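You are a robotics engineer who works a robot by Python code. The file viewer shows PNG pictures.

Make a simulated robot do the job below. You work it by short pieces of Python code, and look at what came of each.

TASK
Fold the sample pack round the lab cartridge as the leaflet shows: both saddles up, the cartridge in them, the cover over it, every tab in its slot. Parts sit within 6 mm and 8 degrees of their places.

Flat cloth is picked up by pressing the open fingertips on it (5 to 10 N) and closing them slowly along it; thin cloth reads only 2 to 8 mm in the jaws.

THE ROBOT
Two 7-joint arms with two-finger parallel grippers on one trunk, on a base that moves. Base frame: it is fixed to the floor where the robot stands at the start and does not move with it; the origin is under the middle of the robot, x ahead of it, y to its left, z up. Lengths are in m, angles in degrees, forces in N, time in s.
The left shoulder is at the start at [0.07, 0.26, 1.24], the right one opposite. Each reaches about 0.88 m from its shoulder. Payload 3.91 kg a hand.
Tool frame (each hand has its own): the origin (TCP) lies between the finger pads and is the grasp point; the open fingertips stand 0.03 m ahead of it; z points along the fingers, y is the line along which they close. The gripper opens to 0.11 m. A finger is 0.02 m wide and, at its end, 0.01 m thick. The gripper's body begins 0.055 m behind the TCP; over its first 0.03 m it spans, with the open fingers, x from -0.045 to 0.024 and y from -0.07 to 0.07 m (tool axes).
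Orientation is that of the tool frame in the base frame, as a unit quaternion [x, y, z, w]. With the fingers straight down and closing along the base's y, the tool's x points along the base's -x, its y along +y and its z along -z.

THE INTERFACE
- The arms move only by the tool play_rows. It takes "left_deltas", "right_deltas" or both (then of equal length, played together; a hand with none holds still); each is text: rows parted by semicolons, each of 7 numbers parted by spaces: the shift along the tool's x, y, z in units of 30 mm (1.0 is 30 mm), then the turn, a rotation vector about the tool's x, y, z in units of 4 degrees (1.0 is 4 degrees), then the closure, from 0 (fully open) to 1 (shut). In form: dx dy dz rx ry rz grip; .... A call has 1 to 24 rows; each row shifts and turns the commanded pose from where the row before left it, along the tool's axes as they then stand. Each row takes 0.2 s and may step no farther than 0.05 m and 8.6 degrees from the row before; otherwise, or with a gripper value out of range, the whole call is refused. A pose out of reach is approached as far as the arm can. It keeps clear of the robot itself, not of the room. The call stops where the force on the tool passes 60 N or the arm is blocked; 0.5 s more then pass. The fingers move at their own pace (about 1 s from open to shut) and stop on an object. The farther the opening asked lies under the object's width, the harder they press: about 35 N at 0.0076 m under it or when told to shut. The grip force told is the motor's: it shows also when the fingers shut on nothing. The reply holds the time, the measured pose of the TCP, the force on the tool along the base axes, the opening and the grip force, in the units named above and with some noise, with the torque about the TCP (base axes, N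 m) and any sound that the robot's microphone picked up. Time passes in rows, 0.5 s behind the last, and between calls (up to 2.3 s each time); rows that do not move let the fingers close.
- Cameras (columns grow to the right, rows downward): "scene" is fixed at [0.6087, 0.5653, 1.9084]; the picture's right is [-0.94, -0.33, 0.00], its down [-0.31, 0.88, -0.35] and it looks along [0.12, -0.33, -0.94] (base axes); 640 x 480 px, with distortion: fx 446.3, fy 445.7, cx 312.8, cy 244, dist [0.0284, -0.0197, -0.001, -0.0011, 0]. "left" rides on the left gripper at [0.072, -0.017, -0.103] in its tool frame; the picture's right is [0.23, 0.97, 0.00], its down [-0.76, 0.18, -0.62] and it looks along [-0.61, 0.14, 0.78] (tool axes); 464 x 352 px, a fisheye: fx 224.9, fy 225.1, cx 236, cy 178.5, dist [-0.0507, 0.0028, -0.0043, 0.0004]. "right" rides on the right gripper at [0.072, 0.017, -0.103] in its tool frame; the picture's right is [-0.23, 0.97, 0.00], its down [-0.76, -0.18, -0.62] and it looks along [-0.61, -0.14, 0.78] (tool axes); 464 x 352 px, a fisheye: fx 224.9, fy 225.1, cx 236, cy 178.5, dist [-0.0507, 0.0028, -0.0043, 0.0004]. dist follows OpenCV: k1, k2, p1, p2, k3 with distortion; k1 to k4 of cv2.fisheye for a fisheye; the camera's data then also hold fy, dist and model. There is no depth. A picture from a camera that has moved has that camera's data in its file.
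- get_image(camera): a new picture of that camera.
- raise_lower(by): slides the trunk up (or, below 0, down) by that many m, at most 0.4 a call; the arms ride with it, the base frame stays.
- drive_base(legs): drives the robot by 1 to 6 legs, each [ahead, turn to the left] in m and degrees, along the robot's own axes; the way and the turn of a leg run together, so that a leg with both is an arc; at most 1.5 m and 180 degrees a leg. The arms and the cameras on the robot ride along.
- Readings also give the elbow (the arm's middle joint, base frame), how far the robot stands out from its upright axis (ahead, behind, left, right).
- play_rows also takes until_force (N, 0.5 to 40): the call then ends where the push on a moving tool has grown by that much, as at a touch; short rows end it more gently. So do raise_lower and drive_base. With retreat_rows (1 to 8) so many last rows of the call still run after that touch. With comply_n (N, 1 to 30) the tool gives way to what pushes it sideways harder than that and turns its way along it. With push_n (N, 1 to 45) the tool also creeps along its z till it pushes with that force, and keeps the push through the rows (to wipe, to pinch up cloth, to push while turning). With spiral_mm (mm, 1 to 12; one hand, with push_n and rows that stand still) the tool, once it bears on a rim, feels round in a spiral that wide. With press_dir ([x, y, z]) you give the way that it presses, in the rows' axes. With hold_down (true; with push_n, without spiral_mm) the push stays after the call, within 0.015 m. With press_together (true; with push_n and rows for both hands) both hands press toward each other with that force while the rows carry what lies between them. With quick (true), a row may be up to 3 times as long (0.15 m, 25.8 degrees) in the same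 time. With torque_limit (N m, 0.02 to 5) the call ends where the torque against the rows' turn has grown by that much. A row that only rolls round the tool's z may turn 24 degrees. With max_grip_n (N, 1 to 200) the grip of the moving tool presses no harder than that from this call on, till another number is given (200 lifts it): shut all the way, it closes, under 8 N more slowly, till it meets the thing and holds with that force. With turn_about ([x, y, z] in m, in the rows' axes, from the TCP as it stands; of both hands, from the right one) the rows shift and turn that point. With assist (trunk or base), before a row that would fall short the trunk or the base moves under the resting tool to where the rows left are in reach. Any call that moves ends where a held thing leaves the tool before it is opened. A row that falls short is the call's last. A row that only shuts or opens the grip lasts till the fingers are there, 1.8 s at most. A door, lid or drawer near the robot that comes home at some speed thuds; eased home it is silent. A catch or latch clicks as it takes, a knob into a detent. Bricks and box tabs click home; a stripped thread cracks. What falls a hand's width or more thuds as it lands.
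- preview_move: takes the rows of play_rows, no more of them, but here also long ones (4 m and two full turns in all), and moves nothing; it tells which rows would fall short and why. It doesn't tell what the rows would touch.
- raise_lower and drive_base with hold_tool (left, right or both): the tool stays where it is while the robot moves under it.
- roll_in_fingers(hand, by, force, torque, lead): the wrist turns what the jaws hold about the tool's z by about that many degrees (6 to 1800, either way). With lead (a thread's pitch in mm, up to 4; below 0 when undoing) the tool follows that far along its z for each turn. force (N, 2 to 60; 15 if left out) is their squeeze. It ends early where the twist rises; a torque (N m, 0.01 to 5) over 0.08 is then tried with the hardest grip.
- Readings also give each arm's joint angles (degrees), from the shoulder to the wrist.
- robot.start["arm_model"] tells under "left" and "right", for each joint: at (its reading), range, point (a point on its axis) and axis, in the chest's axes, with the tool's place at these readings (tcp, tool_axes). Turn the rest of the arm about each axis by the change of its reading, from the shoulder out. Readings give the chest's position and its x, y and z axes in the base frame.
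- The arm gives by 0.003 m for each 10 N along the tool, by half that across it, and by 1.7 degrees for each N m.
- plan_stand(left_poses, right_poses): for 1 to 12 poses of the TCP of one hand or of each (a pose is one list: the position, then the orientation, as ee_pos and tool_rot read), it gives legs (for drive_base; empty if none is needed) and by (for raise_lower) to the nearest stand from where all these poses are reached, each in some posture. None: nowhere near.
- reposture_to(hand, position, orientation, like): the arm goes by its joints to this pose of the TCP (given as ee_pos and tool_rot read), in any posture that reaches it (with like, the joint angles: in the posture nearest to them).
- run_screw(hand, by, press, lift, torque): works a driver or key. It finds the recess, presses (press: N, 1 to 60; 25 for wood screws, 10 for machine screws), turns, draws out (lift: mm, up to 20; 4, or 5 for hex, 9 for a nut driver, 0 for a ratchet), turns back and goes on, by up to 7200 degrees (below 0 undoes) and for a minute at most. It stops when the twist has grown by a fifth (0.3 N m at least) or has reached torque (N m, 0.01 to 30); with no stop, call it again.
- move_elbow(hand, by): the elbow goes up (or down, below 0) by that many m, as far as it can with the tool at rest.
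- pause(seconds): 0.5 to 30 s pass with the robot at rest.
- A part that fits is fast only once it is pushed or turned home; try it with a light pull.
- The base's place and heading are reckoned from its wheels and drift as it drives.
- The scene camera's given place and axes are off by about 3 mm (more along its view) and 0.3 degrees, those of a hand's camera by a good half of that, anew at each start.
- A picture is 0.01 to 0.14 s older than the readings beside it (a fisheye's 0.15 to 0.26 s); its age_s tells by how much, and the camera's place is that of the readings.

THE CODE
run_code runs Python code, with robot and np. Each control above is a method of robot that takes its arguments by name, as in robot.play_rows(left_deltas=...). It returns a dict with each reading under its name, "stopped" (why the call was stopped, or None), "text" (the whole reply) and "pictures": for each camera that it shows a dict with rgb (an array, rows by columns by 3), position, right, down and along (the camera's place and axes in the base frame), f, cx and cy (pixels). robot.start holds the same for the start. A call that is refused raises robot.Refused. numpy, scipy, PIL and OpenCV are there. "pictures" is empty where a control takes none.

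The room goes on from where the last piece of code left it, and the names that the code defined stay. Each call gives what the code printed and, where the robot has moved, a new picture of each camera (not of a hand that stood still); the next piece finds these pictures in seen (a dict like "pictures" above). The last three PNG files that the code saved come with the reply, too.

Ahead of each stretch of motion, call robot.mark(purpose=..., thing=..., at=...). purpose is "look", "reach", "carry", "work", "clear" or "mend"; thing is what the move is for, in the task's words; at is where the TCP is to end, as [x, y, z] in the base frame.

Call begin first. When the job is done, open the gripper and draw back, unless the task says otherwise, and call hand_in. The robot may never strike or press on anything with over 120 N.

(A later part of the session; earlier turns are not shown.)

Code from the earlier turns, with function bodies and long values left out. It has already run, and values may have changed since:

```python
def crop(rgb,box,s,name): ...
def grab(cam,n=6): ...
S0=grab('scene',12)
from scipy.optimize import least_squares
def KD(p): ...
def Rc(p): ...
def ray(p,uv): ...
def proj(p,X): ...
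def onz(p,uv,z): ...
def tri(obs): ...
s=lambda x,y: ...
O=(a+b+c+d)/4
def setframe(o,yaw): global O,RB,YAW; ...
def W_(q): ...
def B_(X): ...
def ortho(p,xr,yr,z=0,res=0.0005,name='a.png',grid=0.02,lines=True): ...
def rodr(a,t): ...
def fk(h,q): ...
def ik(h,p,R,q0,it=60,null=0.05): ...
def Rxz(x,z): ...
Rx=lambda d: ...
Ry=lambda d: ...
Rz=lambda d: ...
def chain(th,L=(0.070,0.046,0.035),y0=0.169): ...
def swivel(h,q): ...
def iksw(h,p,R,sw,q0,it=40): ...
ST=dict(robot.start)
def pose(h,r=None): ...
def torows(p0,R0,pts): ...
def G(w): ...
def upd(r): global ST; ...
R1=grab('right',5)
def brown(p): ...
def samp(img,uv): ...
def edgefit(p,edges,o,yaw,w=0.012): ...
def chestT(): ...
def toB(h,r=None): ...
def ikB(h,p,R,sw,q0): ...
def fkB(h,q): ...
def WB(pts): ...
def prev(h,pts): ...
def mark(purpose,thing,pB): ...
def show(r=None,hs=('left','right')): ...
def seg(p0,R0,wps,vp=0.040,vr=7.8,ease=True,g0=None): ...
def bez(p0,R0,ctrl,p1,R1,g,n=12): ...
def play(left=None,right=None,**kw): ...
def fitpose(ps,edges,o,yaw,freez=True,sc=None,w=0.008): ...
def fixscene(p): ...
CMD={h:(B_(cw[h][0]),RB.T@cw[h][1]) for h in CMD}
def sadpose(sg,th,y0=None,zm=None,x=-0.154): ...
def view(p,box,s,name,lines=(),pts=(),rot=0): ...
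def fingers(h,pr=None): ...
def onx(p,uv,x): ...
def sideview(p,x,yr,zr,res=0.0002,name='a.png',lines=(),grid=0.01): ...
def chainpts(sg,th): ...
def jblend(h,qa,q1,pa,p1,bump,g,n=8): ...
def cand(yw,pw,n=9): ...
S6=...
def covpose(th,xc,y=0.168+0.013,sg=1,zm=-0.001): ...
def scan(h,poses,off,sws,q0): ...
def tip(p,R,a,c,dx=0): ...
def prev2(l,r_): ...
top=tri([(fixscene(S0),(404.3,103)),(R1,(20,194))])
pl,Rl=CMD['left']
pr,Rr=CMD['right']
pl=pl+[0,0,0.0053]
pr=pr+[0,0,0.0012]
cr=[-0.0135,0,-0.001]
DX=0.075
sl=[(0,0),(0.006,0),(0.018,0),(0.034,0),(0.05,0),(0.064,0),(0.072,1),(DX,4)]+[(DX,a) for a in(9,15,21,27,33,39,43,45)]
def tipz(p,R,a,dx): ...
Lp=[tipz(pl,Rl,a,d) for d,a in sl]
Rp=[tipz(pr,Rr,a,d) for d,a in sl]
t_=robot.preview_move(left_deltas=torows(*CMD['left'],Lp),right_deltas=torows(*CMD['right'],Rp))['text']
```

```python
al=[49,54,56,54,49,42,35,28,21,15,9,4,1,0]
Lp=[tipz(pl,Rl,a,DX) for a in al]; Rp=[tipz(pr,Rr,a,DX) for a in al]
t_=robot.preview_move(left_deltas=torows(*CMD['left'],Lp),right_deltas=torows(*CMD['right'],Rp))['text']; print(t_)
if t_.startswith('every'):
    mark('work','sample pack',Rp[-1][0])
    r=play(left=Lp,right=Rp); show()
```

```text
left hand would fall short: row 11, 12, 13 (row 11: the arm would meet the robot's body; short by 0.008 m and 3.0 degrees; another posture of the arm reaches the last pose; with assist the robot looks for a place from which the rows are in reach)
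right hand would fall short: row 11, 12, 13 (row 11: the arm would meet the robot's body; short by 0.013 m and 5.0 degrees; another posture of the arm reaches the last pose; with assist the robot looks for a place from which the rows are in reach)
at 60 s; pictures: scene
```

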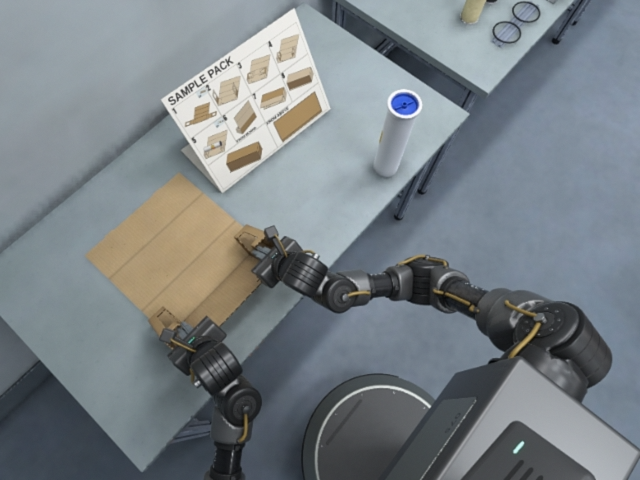

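```python
def tryv(al,dxs):
    Lp=[tipz(pl,Rl,a,d) for a,d in zip(al,dxs)]; Rp=[tipz(pr,Rr,a,d) for a,d in zip(al,dxs)]
    t_=robot.preview_move(left_deltas=torows(*CMD['left'],Lp),right_deltas=torows(*CMD['right'],Rp))['text']
    return Lp,Rp,' | '.join(l[:130] for l in t_.split('\n'))
for al in ([42,35,28,21,15,9,4,1,0],[49,54,56,54,49,42,35,28,21,15,9,4,1,0],[49,52,49,44,39,34,29,24,19,14,10,6,3,1,0]):
    for d1 in (0.06,0.075,0.085,0.10):
        print(al[:3],d1,tryv(al,np.interp(np.arange(len(al)),[0,len(al)*0.5],[DX,d1]))[2])
```

```text
[42, 35, 28] 0.06 left hand would fall short: row 6, 7, 8 (row 6: the arm would meet the robot's body; short by 0.017 m and 6.0 degrees; another pos | right hand would fall short: row 6, 7, 8 (row 6: the arm would meet the robot's body; short by 0.017 m and 6.0 degrees; another po
[42, 35, 28] 0.075 every row is in reach
[42, 35, 28] 0.085 every row is in reach
[42, 35, 28] 0.1 every row is in reach
[49, 54, 56] 0.06 left hand would fall short: row 11, 12, 13 (row 11: the arm would meet the robot's body; short by 0.013 m and 5.0 degrees; another | right hand would fall short: row 11, 12, 13 (row 11: the arm would meet the robot's body; short by 0.016 m and 6.0 degrees; anothe
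[49, 54, 56] 0.075 left hand would fall short: row 11, 12, 13 (row 11: the arm would meet the robot's body; short by 0.008 m and 3.0 degrees; another | right hand would fall short: row 11, 12, 13 (row 11: the arm would meet the robot's body; short by 0.013 m and 5.0 degrees; anothe
[49, 54, 56] 0.085 every row is in reach
[49, 54, 56] 0.1 every row is in reach
[49, 52, 49] 0.06 left hand would fall short: row 11, 12, 13, 14 (row 11: the arm would meet the robot's body; short by 0.011 m and 4.0 degrees; ano | right hand would fall short: row 10, 11, 12, 13, 14 (row 10: the arm would meet the robot's body; short by 0.003 m and 1.0 degrees
[49, 52, 49] 0.075 left hand would fall short: row 11, 12, 13, 14 (row 11: the arm would meet the robot's body; short by 0.005 m and 2.0 degrees; ano
[49, 52, 49] 0.085 every row is in reach
[49, 52, 49] 0.1 every row is in reach
at 60 s; pictures: scene
```

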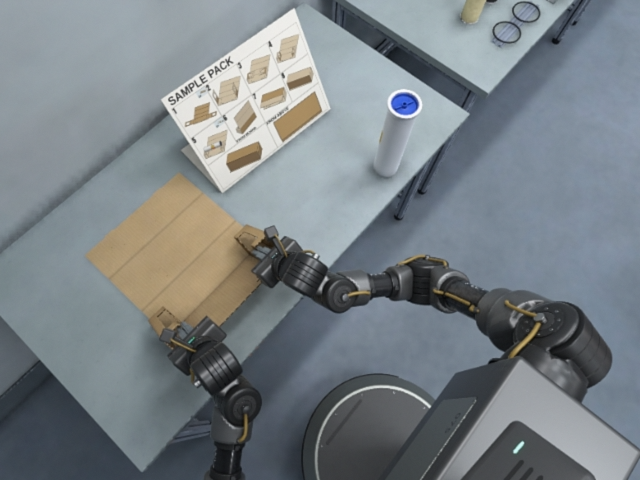

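```python
al=[49,54,56,54,49,42,35,28,21,15,9,4,1,0]
Lp,Rp,t_=tryv(al,np.interp(np.arange(len(al)),[0,len(al)*0.5],[DX,0.089])); print(t_)
if t_.startswith('every'):
    mark('work','sample pack',Rp[-1][0])
    r=play(left=Lp+[Lp[-1]]*2,right=Rp+[Rp[-1]]*2); show()
```

```text
every row is in reach
left cmd-meas mm [-0.5 -0.9 -0.4] deg [ 0.24 -0.37 -0.06]
right cmd-meas mm [-0.3 -0.9  2.3] deg [-0.48 -0.1  -0.16]
left p [-61.5 124.8  47.4] x [0.006 0.004 1.   ] z [ 1.     0.001 -0.006] w 0.0017 gf 34.6 F [-0.6 -1.5  0.7] T [-0.03  0.14  0.01] q [24.9, 15.5, -87.9, 85.0, 77.7, -23.1, -157.0]
right p [ -62.7 -118.2   47. ] x [0.001 0.002 1.   ] z [ 1.     0.003 -0.001] w 0.0016 gf 35.0 F [ 0.1  1.8 -0.8] T [0.11 0.01 0.07] q [23.0, 17.7, -85.2, 87.0, 77.4, -21.4, -158.0]
t 63.2 stopped None chest z 1.2372 ["left joints allow a turn about the tool's z of: [10.0, -360.0]", "right joints allow a turn about the tool's z of: [360.0, -10.0]"]
at 63 s; pictures: scene, right, left
```

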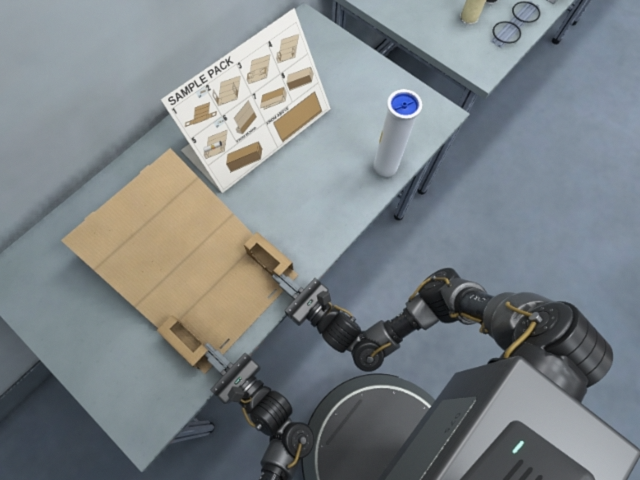

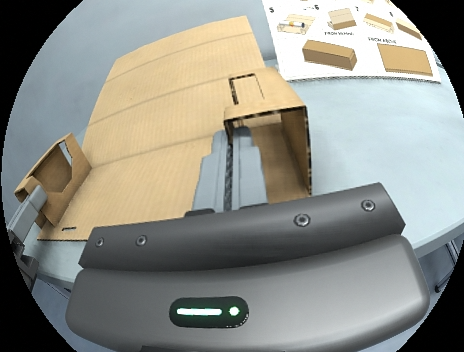

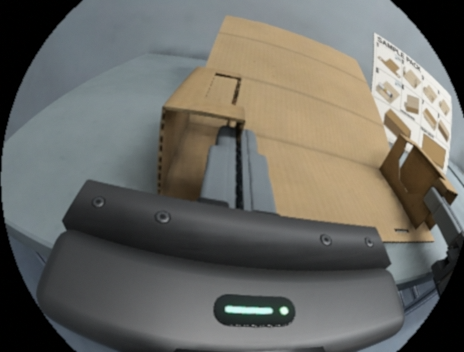

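```python
S7=fixscene(grab('scene',10)); R7=grab('right',6); L7=grab('left',5)
crop(R7['rgb'],(260,0,440,90),7,'c.png')
print('cover corners',B_(tri([(S7,(171,149)),(R7,(246,16))])[0]),B_(tri([(S7,(62,240)),(L7,(226,16))])[0]))
ortho(S7,(-0.13,0.1),(-0.22,0.22),z=0.0,res=0.00035,grid=0.02,name='b.png',lines=False)
# cartridge silhouette fit
def circ(c,r,z,n=40):
    a=np.linspace(0,2*np.pi,n); return np.c_[c[0]+r*np.cos(a),c[1]+r*np.sin(a),np.full(n,z)]
cs=lambda x,y:(360+x/9-.5,75+y/9-.5); cr_=lambda x,y:(x/9-.5,110+y/9-.5)
S0f=fixscene(S0)
ring=[(S0f,cs(*u)) for u in[(248,250),(300,162),(395,126),(500,158),(562,262),(520,352),(420,390),(305,350)]]+[(R1,cr_(*u)) for u in[(100,652),(160,672),(232,770),(258,862),(190,828),(118,735)]]
bot=[(S0f,cs(*u)) for u in[(122,835),(165,893),(245,918),(312,893)]]+[(R1,cr_(*u)) for u in[(620,148),(680,190),(697,250)]]
side=[(S0f,cs(*u)) for u in[(243,345),(163,640),(124,790),(490,415),(400,670),(340,850)]]+[(R1,cr_(*u)) for u in[(165,600),(350,372),(560,175),(300,775),(400,635),(670,305)]]
def res(v):
    o=[np.linalg.norm(B_(onz(p,u,O[2]+v[2]))[:2]-v[:2])-v[3] for p,u in ring]
    o+=[np.linalg.norm(B_(onz(p,u,O[2]-0.0035))[:2]-v[:2])-v[4] for p,u in bot]
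    for p,u in side:
        d=(ray(p,u)@RB)[:2];d/=np.linalg.norm(d);c=v[:2]-B_(p['position'])[:2];o.append(abs(d[0]*c[1]-d[1]*c[0])-v[4])
    return o
s_=least_squares(res,[-0.036,-0.578,0.278,0.035,0.032]); print(s_.x,(s_.fun*1000).round(1))
```

```text
cover corners [ 0.3581 -0.1667  0.1503] [0.3635 0.1673 0.1475]
[-0.0376 -0.5778  0.2805  0.039   0.0346] [ 0.1 -2.7 -0.8  0.   1.5  2.8  3.8  1.6  0.  -2.6 -3.9  3.2 -2.1 -1.1  0.9 -1.1 -0.7  0.1 -2.4 -0.7 -1.  -1.4  0.7  1.4  0.2 -0.1  0.7 -2.2  1.5
  0.   3.   2.5 -1.4]
at 63 s; pictures: c.png, b.png
```

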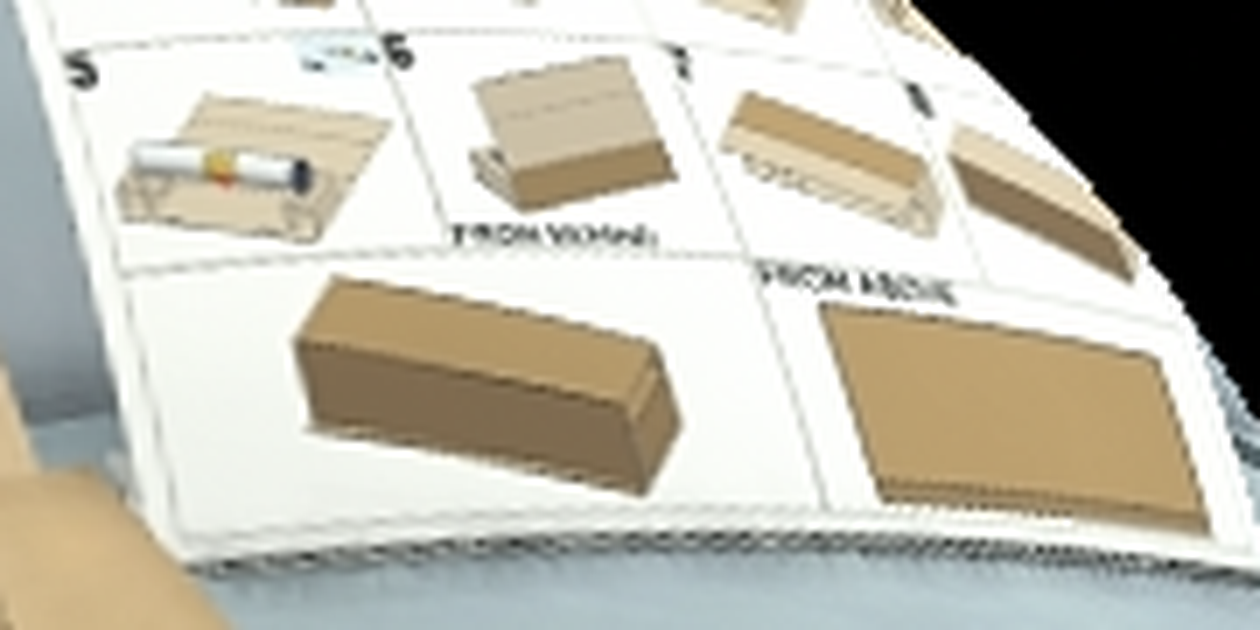

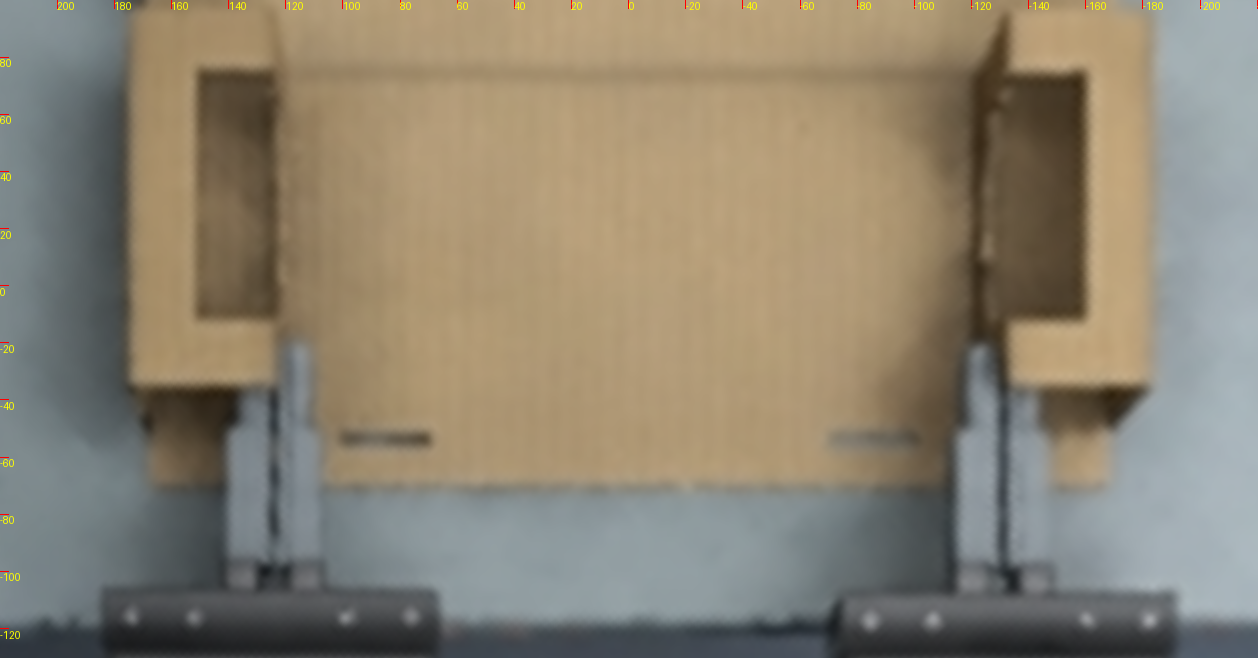

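```python
CC=np.array([-0.0355,-0.576,0.139])
p0,R0=toB('right'); CMD['right']=(p0,R0)
def grasp_path(az):
    a=np.radians(az); d=np.array([np.cos(a),np.sin(a),0]); Rg=Rxz([0,0,1],d)
    pb=p0+[-0.035,0,0.003]
    pre=CC-0.095*d
    return [(pb,R0,G(0.02))]+bez(pb,R0,[pb+[-0.04,-0.05,0.04],pre-0.05*d],pre,Rg,0,n=6),(CC,Rg,0)
def place_pose(tilt,z=0.0): return np.array([0.0115,0.002,0.053+z]),Ry(-tilt)@Rxz([0,-1,0],[0,0,-1])
for az in (-20,-35,-50,-65):
    w,gp=grasp_path(az)
    for tilt in (20,):
        pp,Rp_=place_pose(tilt)
        c=bez(CC+[0,0,0.03],gp[1],[CC+[-0.02,0.15,0.12],pp+[0,-0.1,0.2]],pp+[0,0,0.08],Rp_,1,n=8)+[(pp,Rp_,1)]
        print(az,tilt,prev('right',w+[gp]+[(CC+[0,0,0.03],gp[1],1)]+c)[:200])
    scan('right',[gp[:2],(pp,Rp_)],[0,0,0],(20,50),ST['right_joint angles'])
```

```text
-20 20 right hand would fall short: row 12, 13, 14, 15, 16, 17, 18 (row 12: joint 5, 7 at its end (1 is at the shoulder); short by 0.074 m and 12.0 degrees; another posture of the arm reaches the last pose; 
[0, 0, 0] 20 [1 18|93 -8 -11 -162] X[65 -16|12 -48 173 40]
[0, 0, 0] 50 [-4 37|93 18 -12 -144] X[62 -13|29 -50 141 29]
-35 20 right hand would fall short: row 3, 4, 11, 12, 13, 14, 15, 16, 17, 18 (row 3: joint 5, 7 at its end (1 is at the shoulder); short by 0.049 m and 4.0 degrees; another posture of the arm reaches the las
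[0, 0, 0] 20 [2 17|94 20 -17 -168] X[65 -17|11 -47 179 42]
[0, 0, 0] 50 [2 37|92 43 -24 -150] X[63 -13|27 -50 147 31]
-50 20 right hand would fall short: row 2, 3, 4, 5, 6, 7, 10, 11, 12, 13, 14, 15, 16, 17, 18 (row 2: joint 5, 7 at its end (1 is at the shoulder); short by 0.005 m and 1.0 degrees; another posture of the arm
[0, 0, 0] 20 X[9 19|89 49 -20 -174] X[63 -16|15 -49 163 37]
[0, 0, 0] 50 [14 36|85 70 -34 -158] X[66 -14|18 -47 168 41]
-65 20 right hand would fall short: row 2, 3, 4, 5, 6, 7, 8, 9, 10, 11, 12, 13, 14, 15, 16, 17, 18 (row 2: joint 5, 7 at its end (1 is at the shoulder); short by 0.011 m and 3.0 degrees; another posture of t
[0, 0, 0] 20 X[19 19|77 73 -22 -176] X[56 -28|13 50 162 -147]
[0, 0, 0] 50 X[28 33|71 -87 45 15] [52 -4|58 -78 -72 27]
at 63 s; pictures: scene
```

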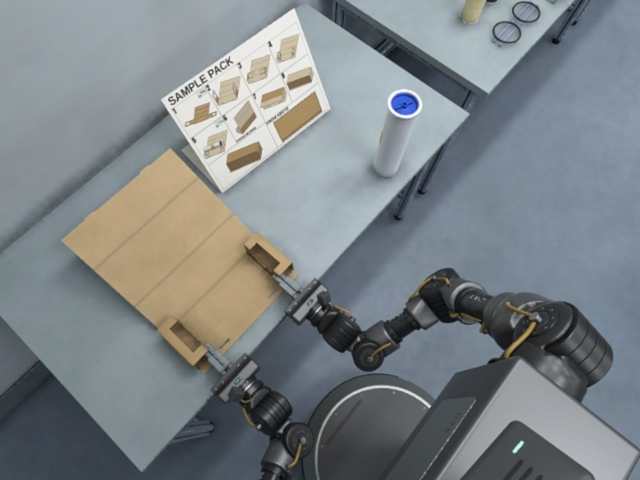

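```python
def bz(C,u):
    D=np.array(C,float)
    while len(D)>1: D=D[:-1]*(1-u)+D[1:]*u
    return D[0]
sm=lambda u:np.clip(u,0,1)**2*(3-2*np.clip(u,0,1))
def carry(az,tilt,pp,c0,n=12,a=0.6,b=0.3):
    out=[]
    for u in np.linspace(0,1,n+1)[1:]:
        roll=90*np.clip(u/a,0,1); pit=(90-tilt)*np.clip((u-b)/(1-b),0,1); yw=az*(1-np.clip(u/0.8,0,1))
        R=Rz(yw)@Ry(pit)@Rx(roll)@Rxz([0,0,1],[1,0,0])
        out.append((bz([c0+[0,0,0.03],c0+[0,0.08,0.06],pp+[0,-0.08,0.14],pp+[0,0,0.065]],u),R,1))
    return out
for az in (-15,-22):
    w,gp=grasp_path(az)
    for tilt in (15,25):
        pp,Rp_=place_pose(tilt)
        c=carry(az,tilt,pp,CC); assert np.allclose(c[-1][1],Rp_,atol=1e-6)
        print(az,tilt,prev('right',w+[gp]+[(CC+[0,0,0.03],gp[1],1)]+c+[(pp,Rp_,1)])[:200])
```

```text
-15 15 every row is in reach
-15 25 every row is in reach
-22 15 every row is in reach
-22 25 every row is in reach
at 63 s; pictures: scene
```

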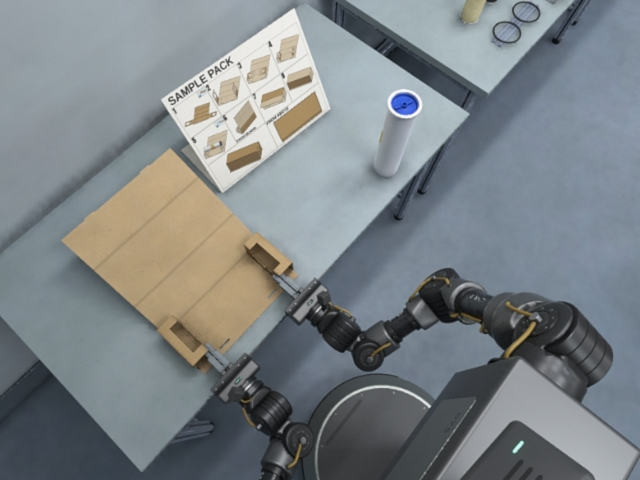

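```python
AZ=-18
w,gp=grasp_path(AZ)
pts=[(p0,R0,G(0.016)),(p0,R0,G(0.016)),(p0+[-0.012,0,0.001],R0,G(0.016))]
pts+=seg(pts[-1][0],R0,w,vp=0.04,ease=False,g0=G(0.016))
t_=prev('right',pts); print(len(pts),t_)
if t_.startswith('every'):
    mark('reach','lab cartridge',pts[-1][0])
    r=play(right=pts); show()
    R8=grab('right',5)
    cyl=[(circ(CC,0.0346,z),'red') for z in(-0.0035,0.139)]+[(circ(CC,0.039,0.2805),'red')]
    view(R8,(60,0,420,240),3.5,'a.png',fingers('right')+cyl)
```

```text
15 every row is in reach
right cmd-meas mm [-0.6  1.4 -0.5] deg [-0.01  0.32 -0.21]
left p [-61.5 124.5  47.3] x [0.009 0.005 1.   ] z [ 1.    -0.002 -0.009] w 0.0017 gf 35.0 F [0.6 0.4 1. ] T [-0.03  0.2   0.01] q [25.0, 15.5, -87.9, 85.1, 77.6, -23.2, -157.1]
right p [-125.3 -548.   139.5] x [-0.006 -0.     1.   ] z [ 0.952 -0.305  0.005] w 0.1101 gf 0.0 F [-0.6  0.4 -0.6] T [ 0.02  0.01 -0.02] q [-5.3, 66.2, -48.0, 105.1, 65.2, -21.7, -128.6]
t 67.1 stopped None chest z 1.237 ["right joints allow a turn about the tool's z of: [310.0, -40.0]"]
at 67 s; pictures: scene, right, left, a.png
```

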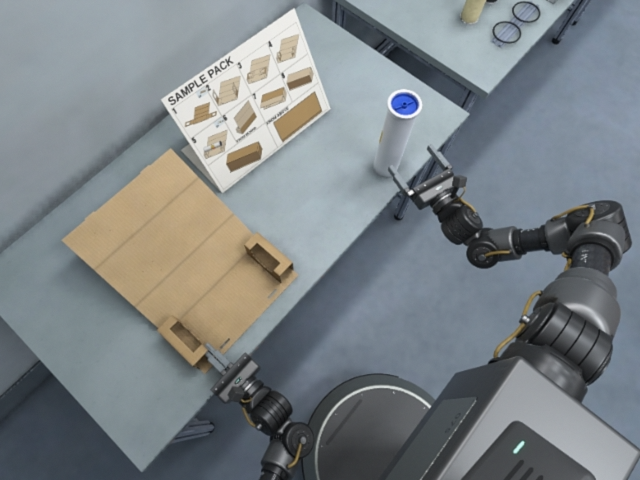

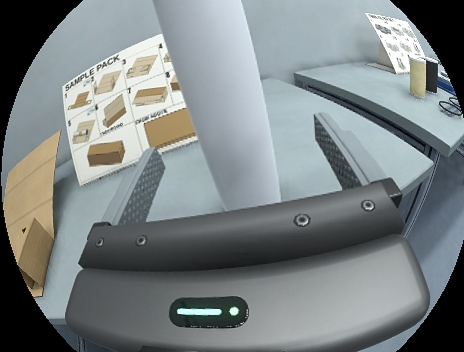

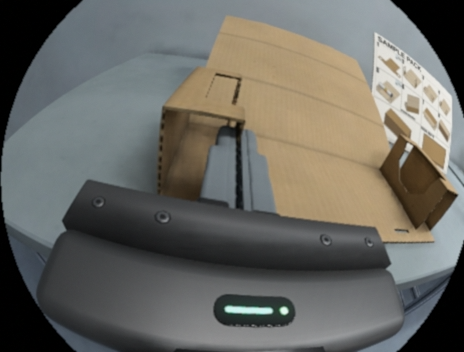

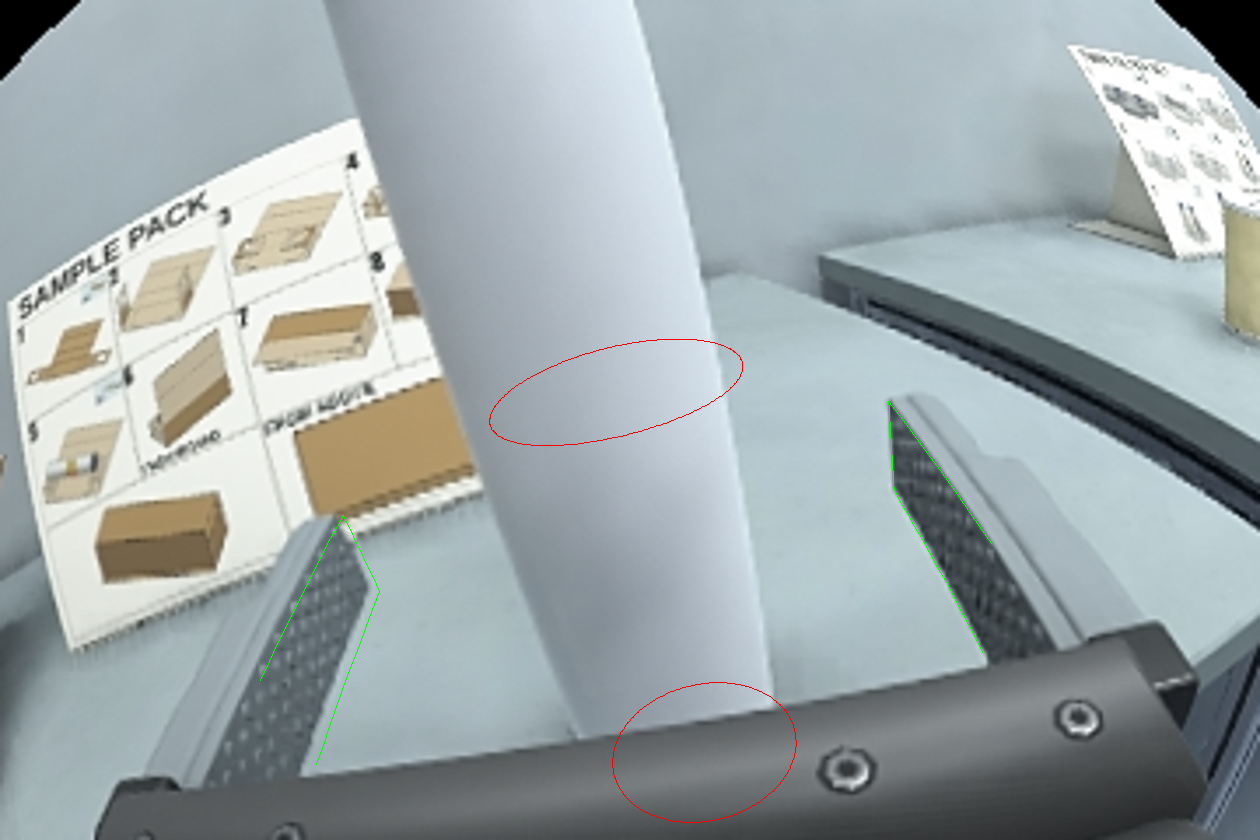

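```python
hv=lambda x,y:(60+x/3.5-.5,y/3.5-.5)
sideR=[(R8,hv(*u)) for u in[(328,10),(358,110),(420,295),(478,470),(578,728),(636,10),(690,222),(722,375),(772,695)]]
def dist_line(p,u,c):
    d=(ray(p,u)@RB)[:2];d/=np.linalg.norm(d);c=c-B_(p['position'])[:2];return d[0]*c[1]-d[1]*c[0]
def res2(v):
    o=[abs(dist_line(p,u,v[:2]))-v[2] for p,u in sideR]
    o+=[0.5*(abs(dist_line(p,u,v[:2]-[0.003,0.003]))-v[2]) for p,u in side[:6]]
    return o
s_=least_squares(res2,[-0.036,-0.572,0.0346]); print(s_.x,(s_.fun*1000).round(1))
S8=fixscene(grab('scene',6))
view(S8,(360,75,480,215),7,'a.png',fingers('right')+[(circ(s_.x[:2],s_.x[2],z),'red') for z in(-0.0035,0.139)]+[(circ(s_.x[:2],0.038,0.2805),'red')])
```

```text
[-0.037  -0.5692  0.0343] [ 0.   0.1 -0.3  0.4 -0.5  0.1  0.2  0.1 -0.6 -0.7  0.4  0.7  0.2  0.   0.4]
at 67 s; pictures: a.png
```

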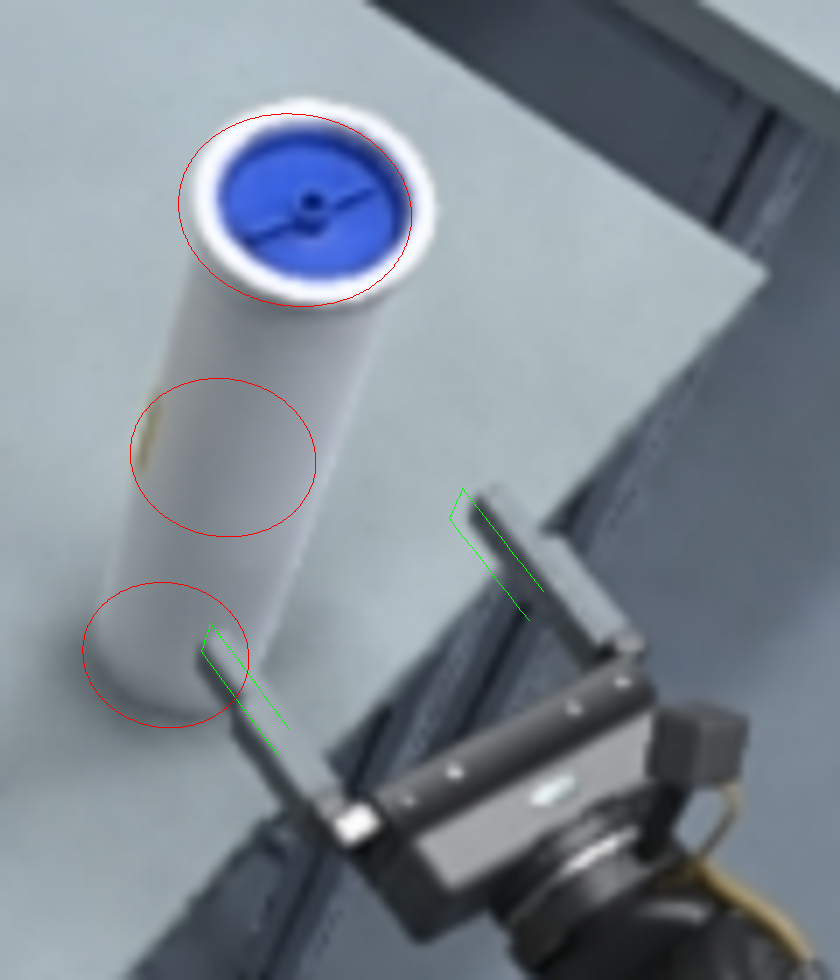

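```python
CC=np.array([-0.037,-0.569,0.139]); Rg=gp[1]; d=Rg[:,2]
DEP=0.005
pg=CC-DEP*d+[-0.0006,0.001,-0.0005]
p0=CMD['right'][0]
mark('reach','lab cartridge',pg)
lat=(pg-p0)-d*((pg-p0)@d)
pts=[(p0+d*((pg-p0)@d)*u+lat*min(1,u*2.5),Rg,G(w_)) for u,w_ in((.15,.11),(.42,.11),(.7,.105),(.9,.098),(1,.088))]+[(pg,Rg,G(0.075)),(pg,Rg,G(0.066)),(pg,Rg,G(0.055)),(pg,Rg,G(0.055))]
r=play(right=pts); show(hs=['right'])
gC=G(0.055)
if 0.06<ST['right_width']<0.075:
    pGR=toB('right')
    mark('carry','lab cartridge',[0.0115,0.002,0.118])
    r=play(right=[(pg+[0,0,z],Rg,gC) for z in(0.005,0.016,0.03)]); show(hs=['right'])
```

```text
right cmd-meas mm [ 0.6  1.8 -0.5] deg [-0.17  0.07 -0.03]
right p [ -42.9 -568.2  139. ] x [-0.001 -0.003  1.   ] z [ 0.951 -0.308  0.   ] w 0.0694 gf 34.8 F [0.2 1.1 0. ] T [ 0.03 -0.02  0.04] q [7.2, 61.6, -45.7, 92.4, 49.3, -21.4, -121.8]
t 69.6 stopped None chest z 1.237 ["right joints allow a turn about the tool's z of: [360.0, -50.0]"]
right cmd-meas mm [ 1.9  1.7 -1.2] deg [-0.09  0.24  0.04]
right p [ -44.3 -568.1  169.7] x [-0.004 -0.002  1.   ] z [ 0.951 -0.31   0.003] w 0.0694 gf 34.3 F [-0.2 -0.2 -3.6] T [ 0.04 -0.   -0.01] q [8.3, 65.4, -46.8, 97.1, 49.9, -25.1, -121.8]
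t 71.4 stopped None chest z 1.2388 ["right joints allow a turn about the tool's z of: [360.0, -50.0]"]
at 71 s; pictures: scene, right, left
```

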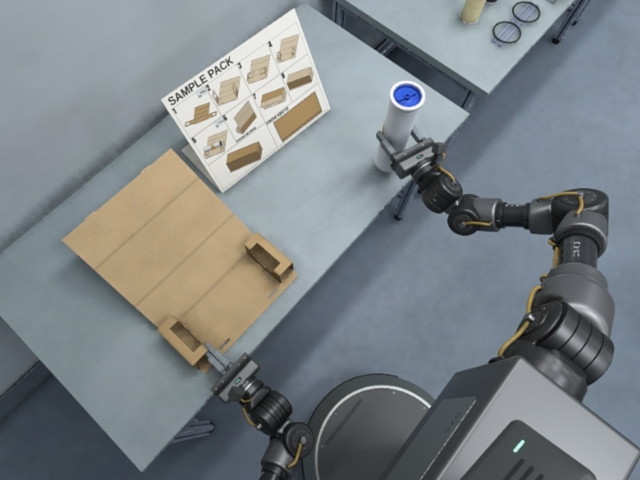

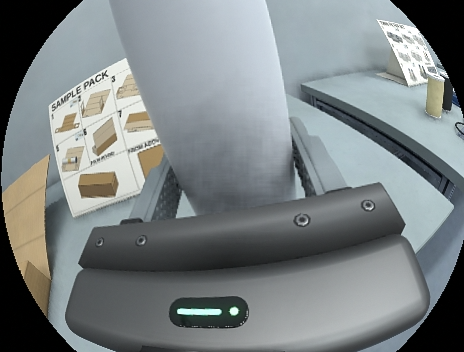

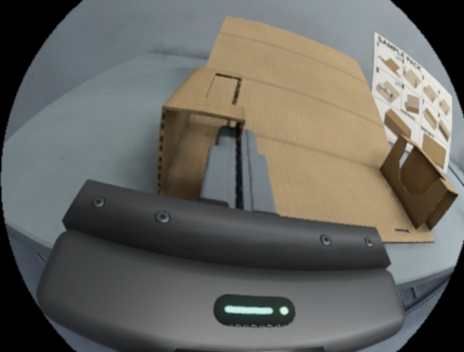

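```python
TILT=18
pa_,Rpl=place_pose(TILT); pa_=np.array([0.0115,0.0035,0.053]); pp=pa_-DEP*Rpl[:,2]
c=[(a,b,gC) for a,b,_ in carry(AZ,TILT,pp,pg,n=20)]
pts=seg(*CMD['right'],c,vp=0.04,vr=7.5)
t_=prev('right',pts); print(len(pts),t_)
print(min((p+DEP*R[:,2])[2]-0.143*abs(R[2,0])-0.039*np.sqrt(1-R[2,0]**2) for p,R,_ in pts))
if t_.startswith('every'):
    mark('carry','lab cartridge',pp)
    r=play(right=pts); show()
    S9=fixscene(grab('scene',8)); L9=grab('left',6)
    ortho(S9,(-0.1,0.12),(-0.22,0.22),z=0.118,res=0.00035,grid=0.02,name='a.png',lines=False)
    crop(L9['rgb'],(140,0,464,260),4,'b.png')
```

```text
21 every row is in reach
0.025356967129439065
right cmd-meas mm [-1.7  1.8 -0.5] deg [ 0.3   0.22 -0.07]
left p [-61.2 124.7  47.2] x [0.01  0.002 1.   ] z [ 1.    -0.002 -0.01 ] w 0.0017 gf 35.2 F [-0.3  0.2  1.8] T [-0.    0.19 -0.01] q [25.0, 15.5, -87.9, 85.1, 77.6, -23.2, -157.1]
right p [ 11.7   1.7 123.3] x [ 0.001 -1.     0.005] z [ 0.313 -0.005 -0.95 ] w 0.0694 gf 34.0 F [ 0.2 -0.7 -3. ] T [0.02 0.04 0.02] q [44.1, -9.2, -47.4, 75.1, 53.1, -105.9, -94.8]
t 77.0 stopped None chest z 1.2383 ["right joints allow a turn about the tool's z of: [40.0, -130.0]"]
at 77 s; pictures: scene, right, a.png, b.png
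```

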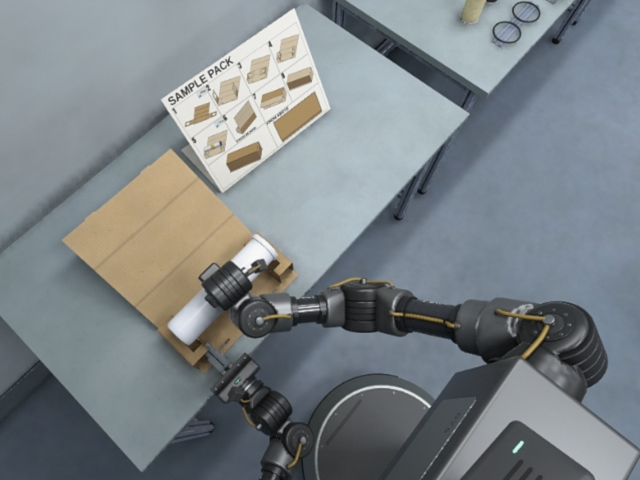

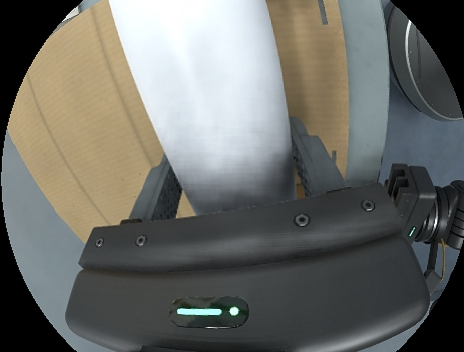

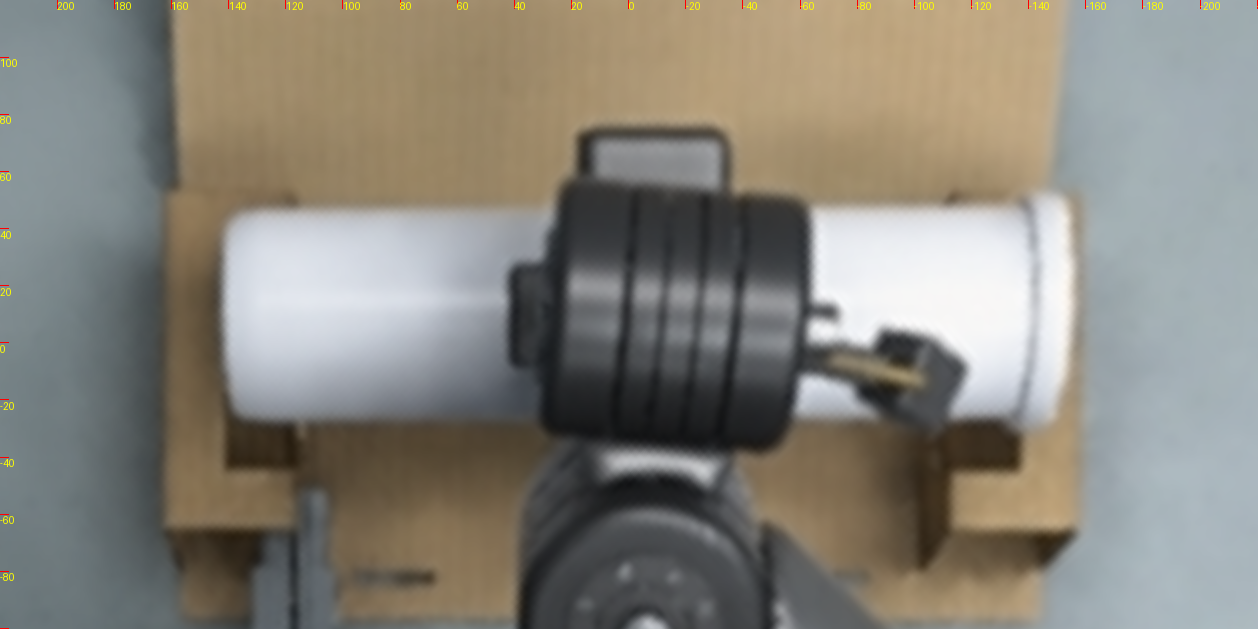

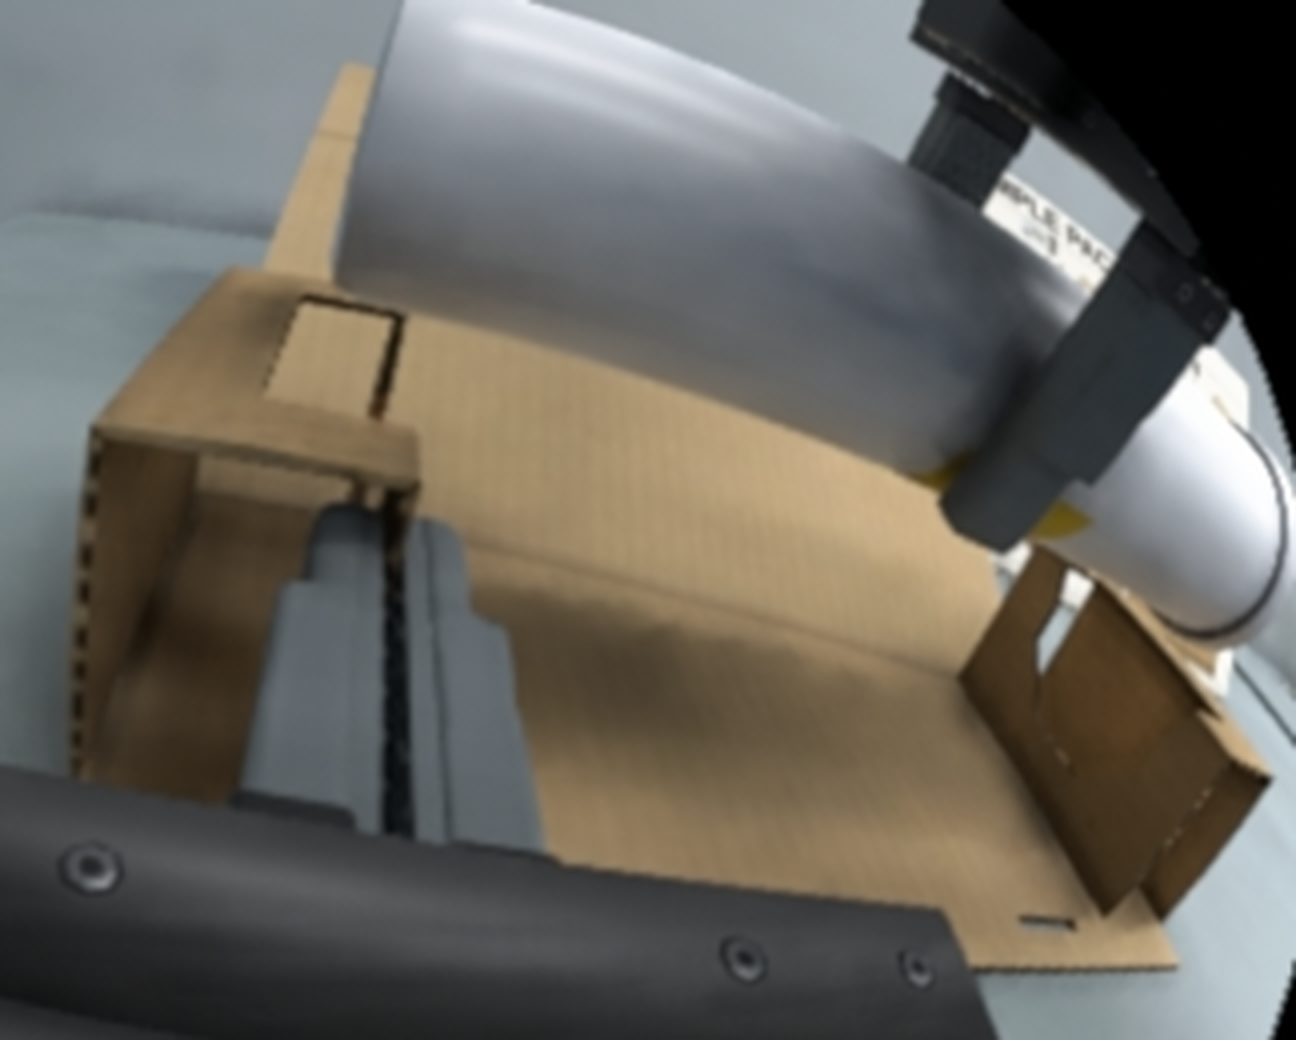

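```python
lv=lambda x,y:(140+x/4-.5,y/4-.5)
print('cam',B_(L9['position']),B_(S9['position']))
print('end face',onx(L9,lv(397,10),-0.02),onx(L9,lv(362,150),-0.022),onx(L9,lv(336,275),0.005))
print('cutout',[B_(onz(L9,lv(*u),O[2]+0.0705)) for u in[(300,297),(268,398),(403,312),(413,428),(93,425),(232,268)]])
sideview(L9,0.0115,(0.06,0.20),(0.03,0.15),res=0.00015)
```

```text
cam [-0.164   0.1404  0.1193] [-0.3242  0.0585  1.1264]
end face [-0.02    0.1432  0.138 ] [-0.022   0.1427  0.113 ] [0.005  0.1422 0.0864]
cutout [array([0.0496, 0.1499, 0.0705]), array([-0.0276,  0.1481,  0.0705]), array([0.0566, 0.1246, 0.0705]), array([-0.0279,  0.1244,  0.0705]), array([-0.0502,  0.1704,  0.0705]), array([0.0707, 0.17  , 0.0705])]
at 77 s; pictures: a.png
```

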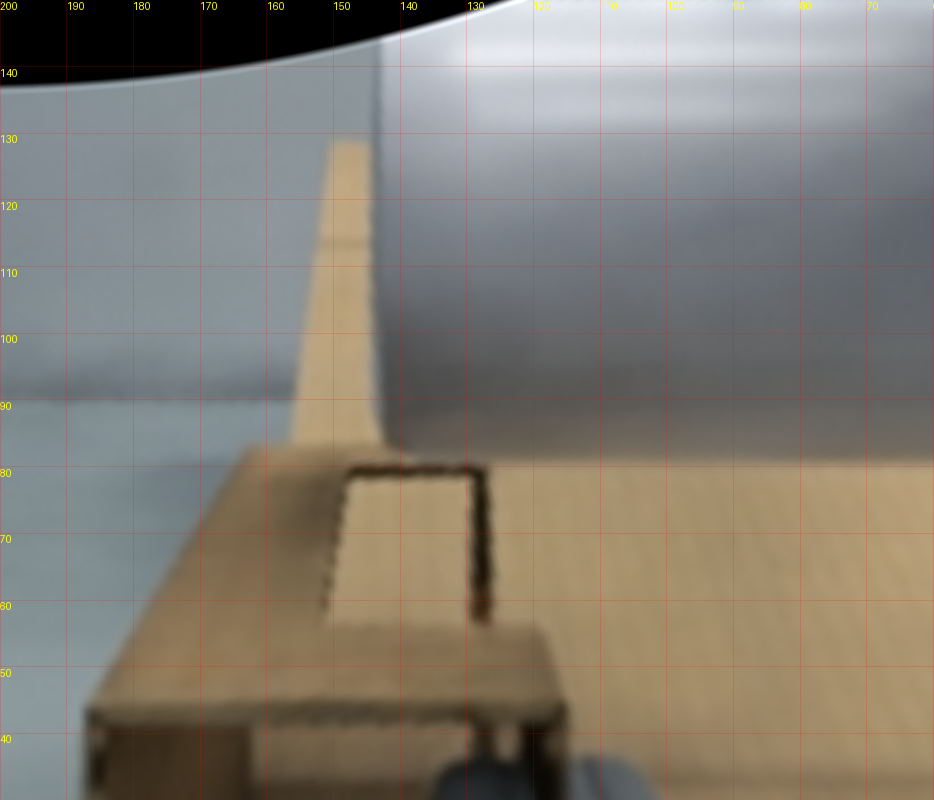

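```python
p,R=CMD['right']; R=Rx(0.0)@R
o=np.array([0.0005,0.0040,0])
mark('carry','lab cartridge',p+o+[0,0,-0.066])
pts=[(p+o*0.7+[0,0,-0.001],R,gC),(p+o+[0,0,-0.003],R,gC)]+[(p+o+[0,0,-z],R,gC) for z in np.r_[np.arange(0.007,0.0625,0.005),0.064,0.066,0.068,0.070,0.072]]
r=play(right=pts,until_force=6); show()
L9=grab('left',6); crop(L9['rgb'],(140,0,464,260),4,'b.png')
```

```text
right cmd-meas mm [0. 0. 0.] deg [0. 0. 0.]
left p [-61.8 124.1  47.3] x [0.011 0.004 1.   ] z [ 1.     0.006 -0.011] w 0.0017 gf 34.9 F [-0.7  0.3  1.6] T [ 0.1  -0.19  0.05] q [24.9, 15.3, -87.7, 84.8, 77.7, -23.3, -157.1]
right p [11.8  5.8 61.9] x [-0.001 -1.    -0.001] z [ 0.312  0.    -0.95 ] w 0.0694 gf 34.8 F [-0.5 -0.1 -2. ] T [0.12 0.   0.04] q [37.9, -14.1, -39.6, 67.5, 51.9, -92.5, -99.6]
t 80.9 stopped stopped in row 17 (right hand): the force on the tool changed by as much as was asked; the commanded pose now lies on the row's line, as far along as the tool got chest z 1.237 ["right joints allow a turn about the tool's z of: [0.0, -260.0]", "stopped in row 17 (right hand): the force on the tool changed by as much as was asked; the commanded pose now lies on the row's line, as far along as the tool got"]
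at 81 s; pictures: scene, right, left, b.png
```

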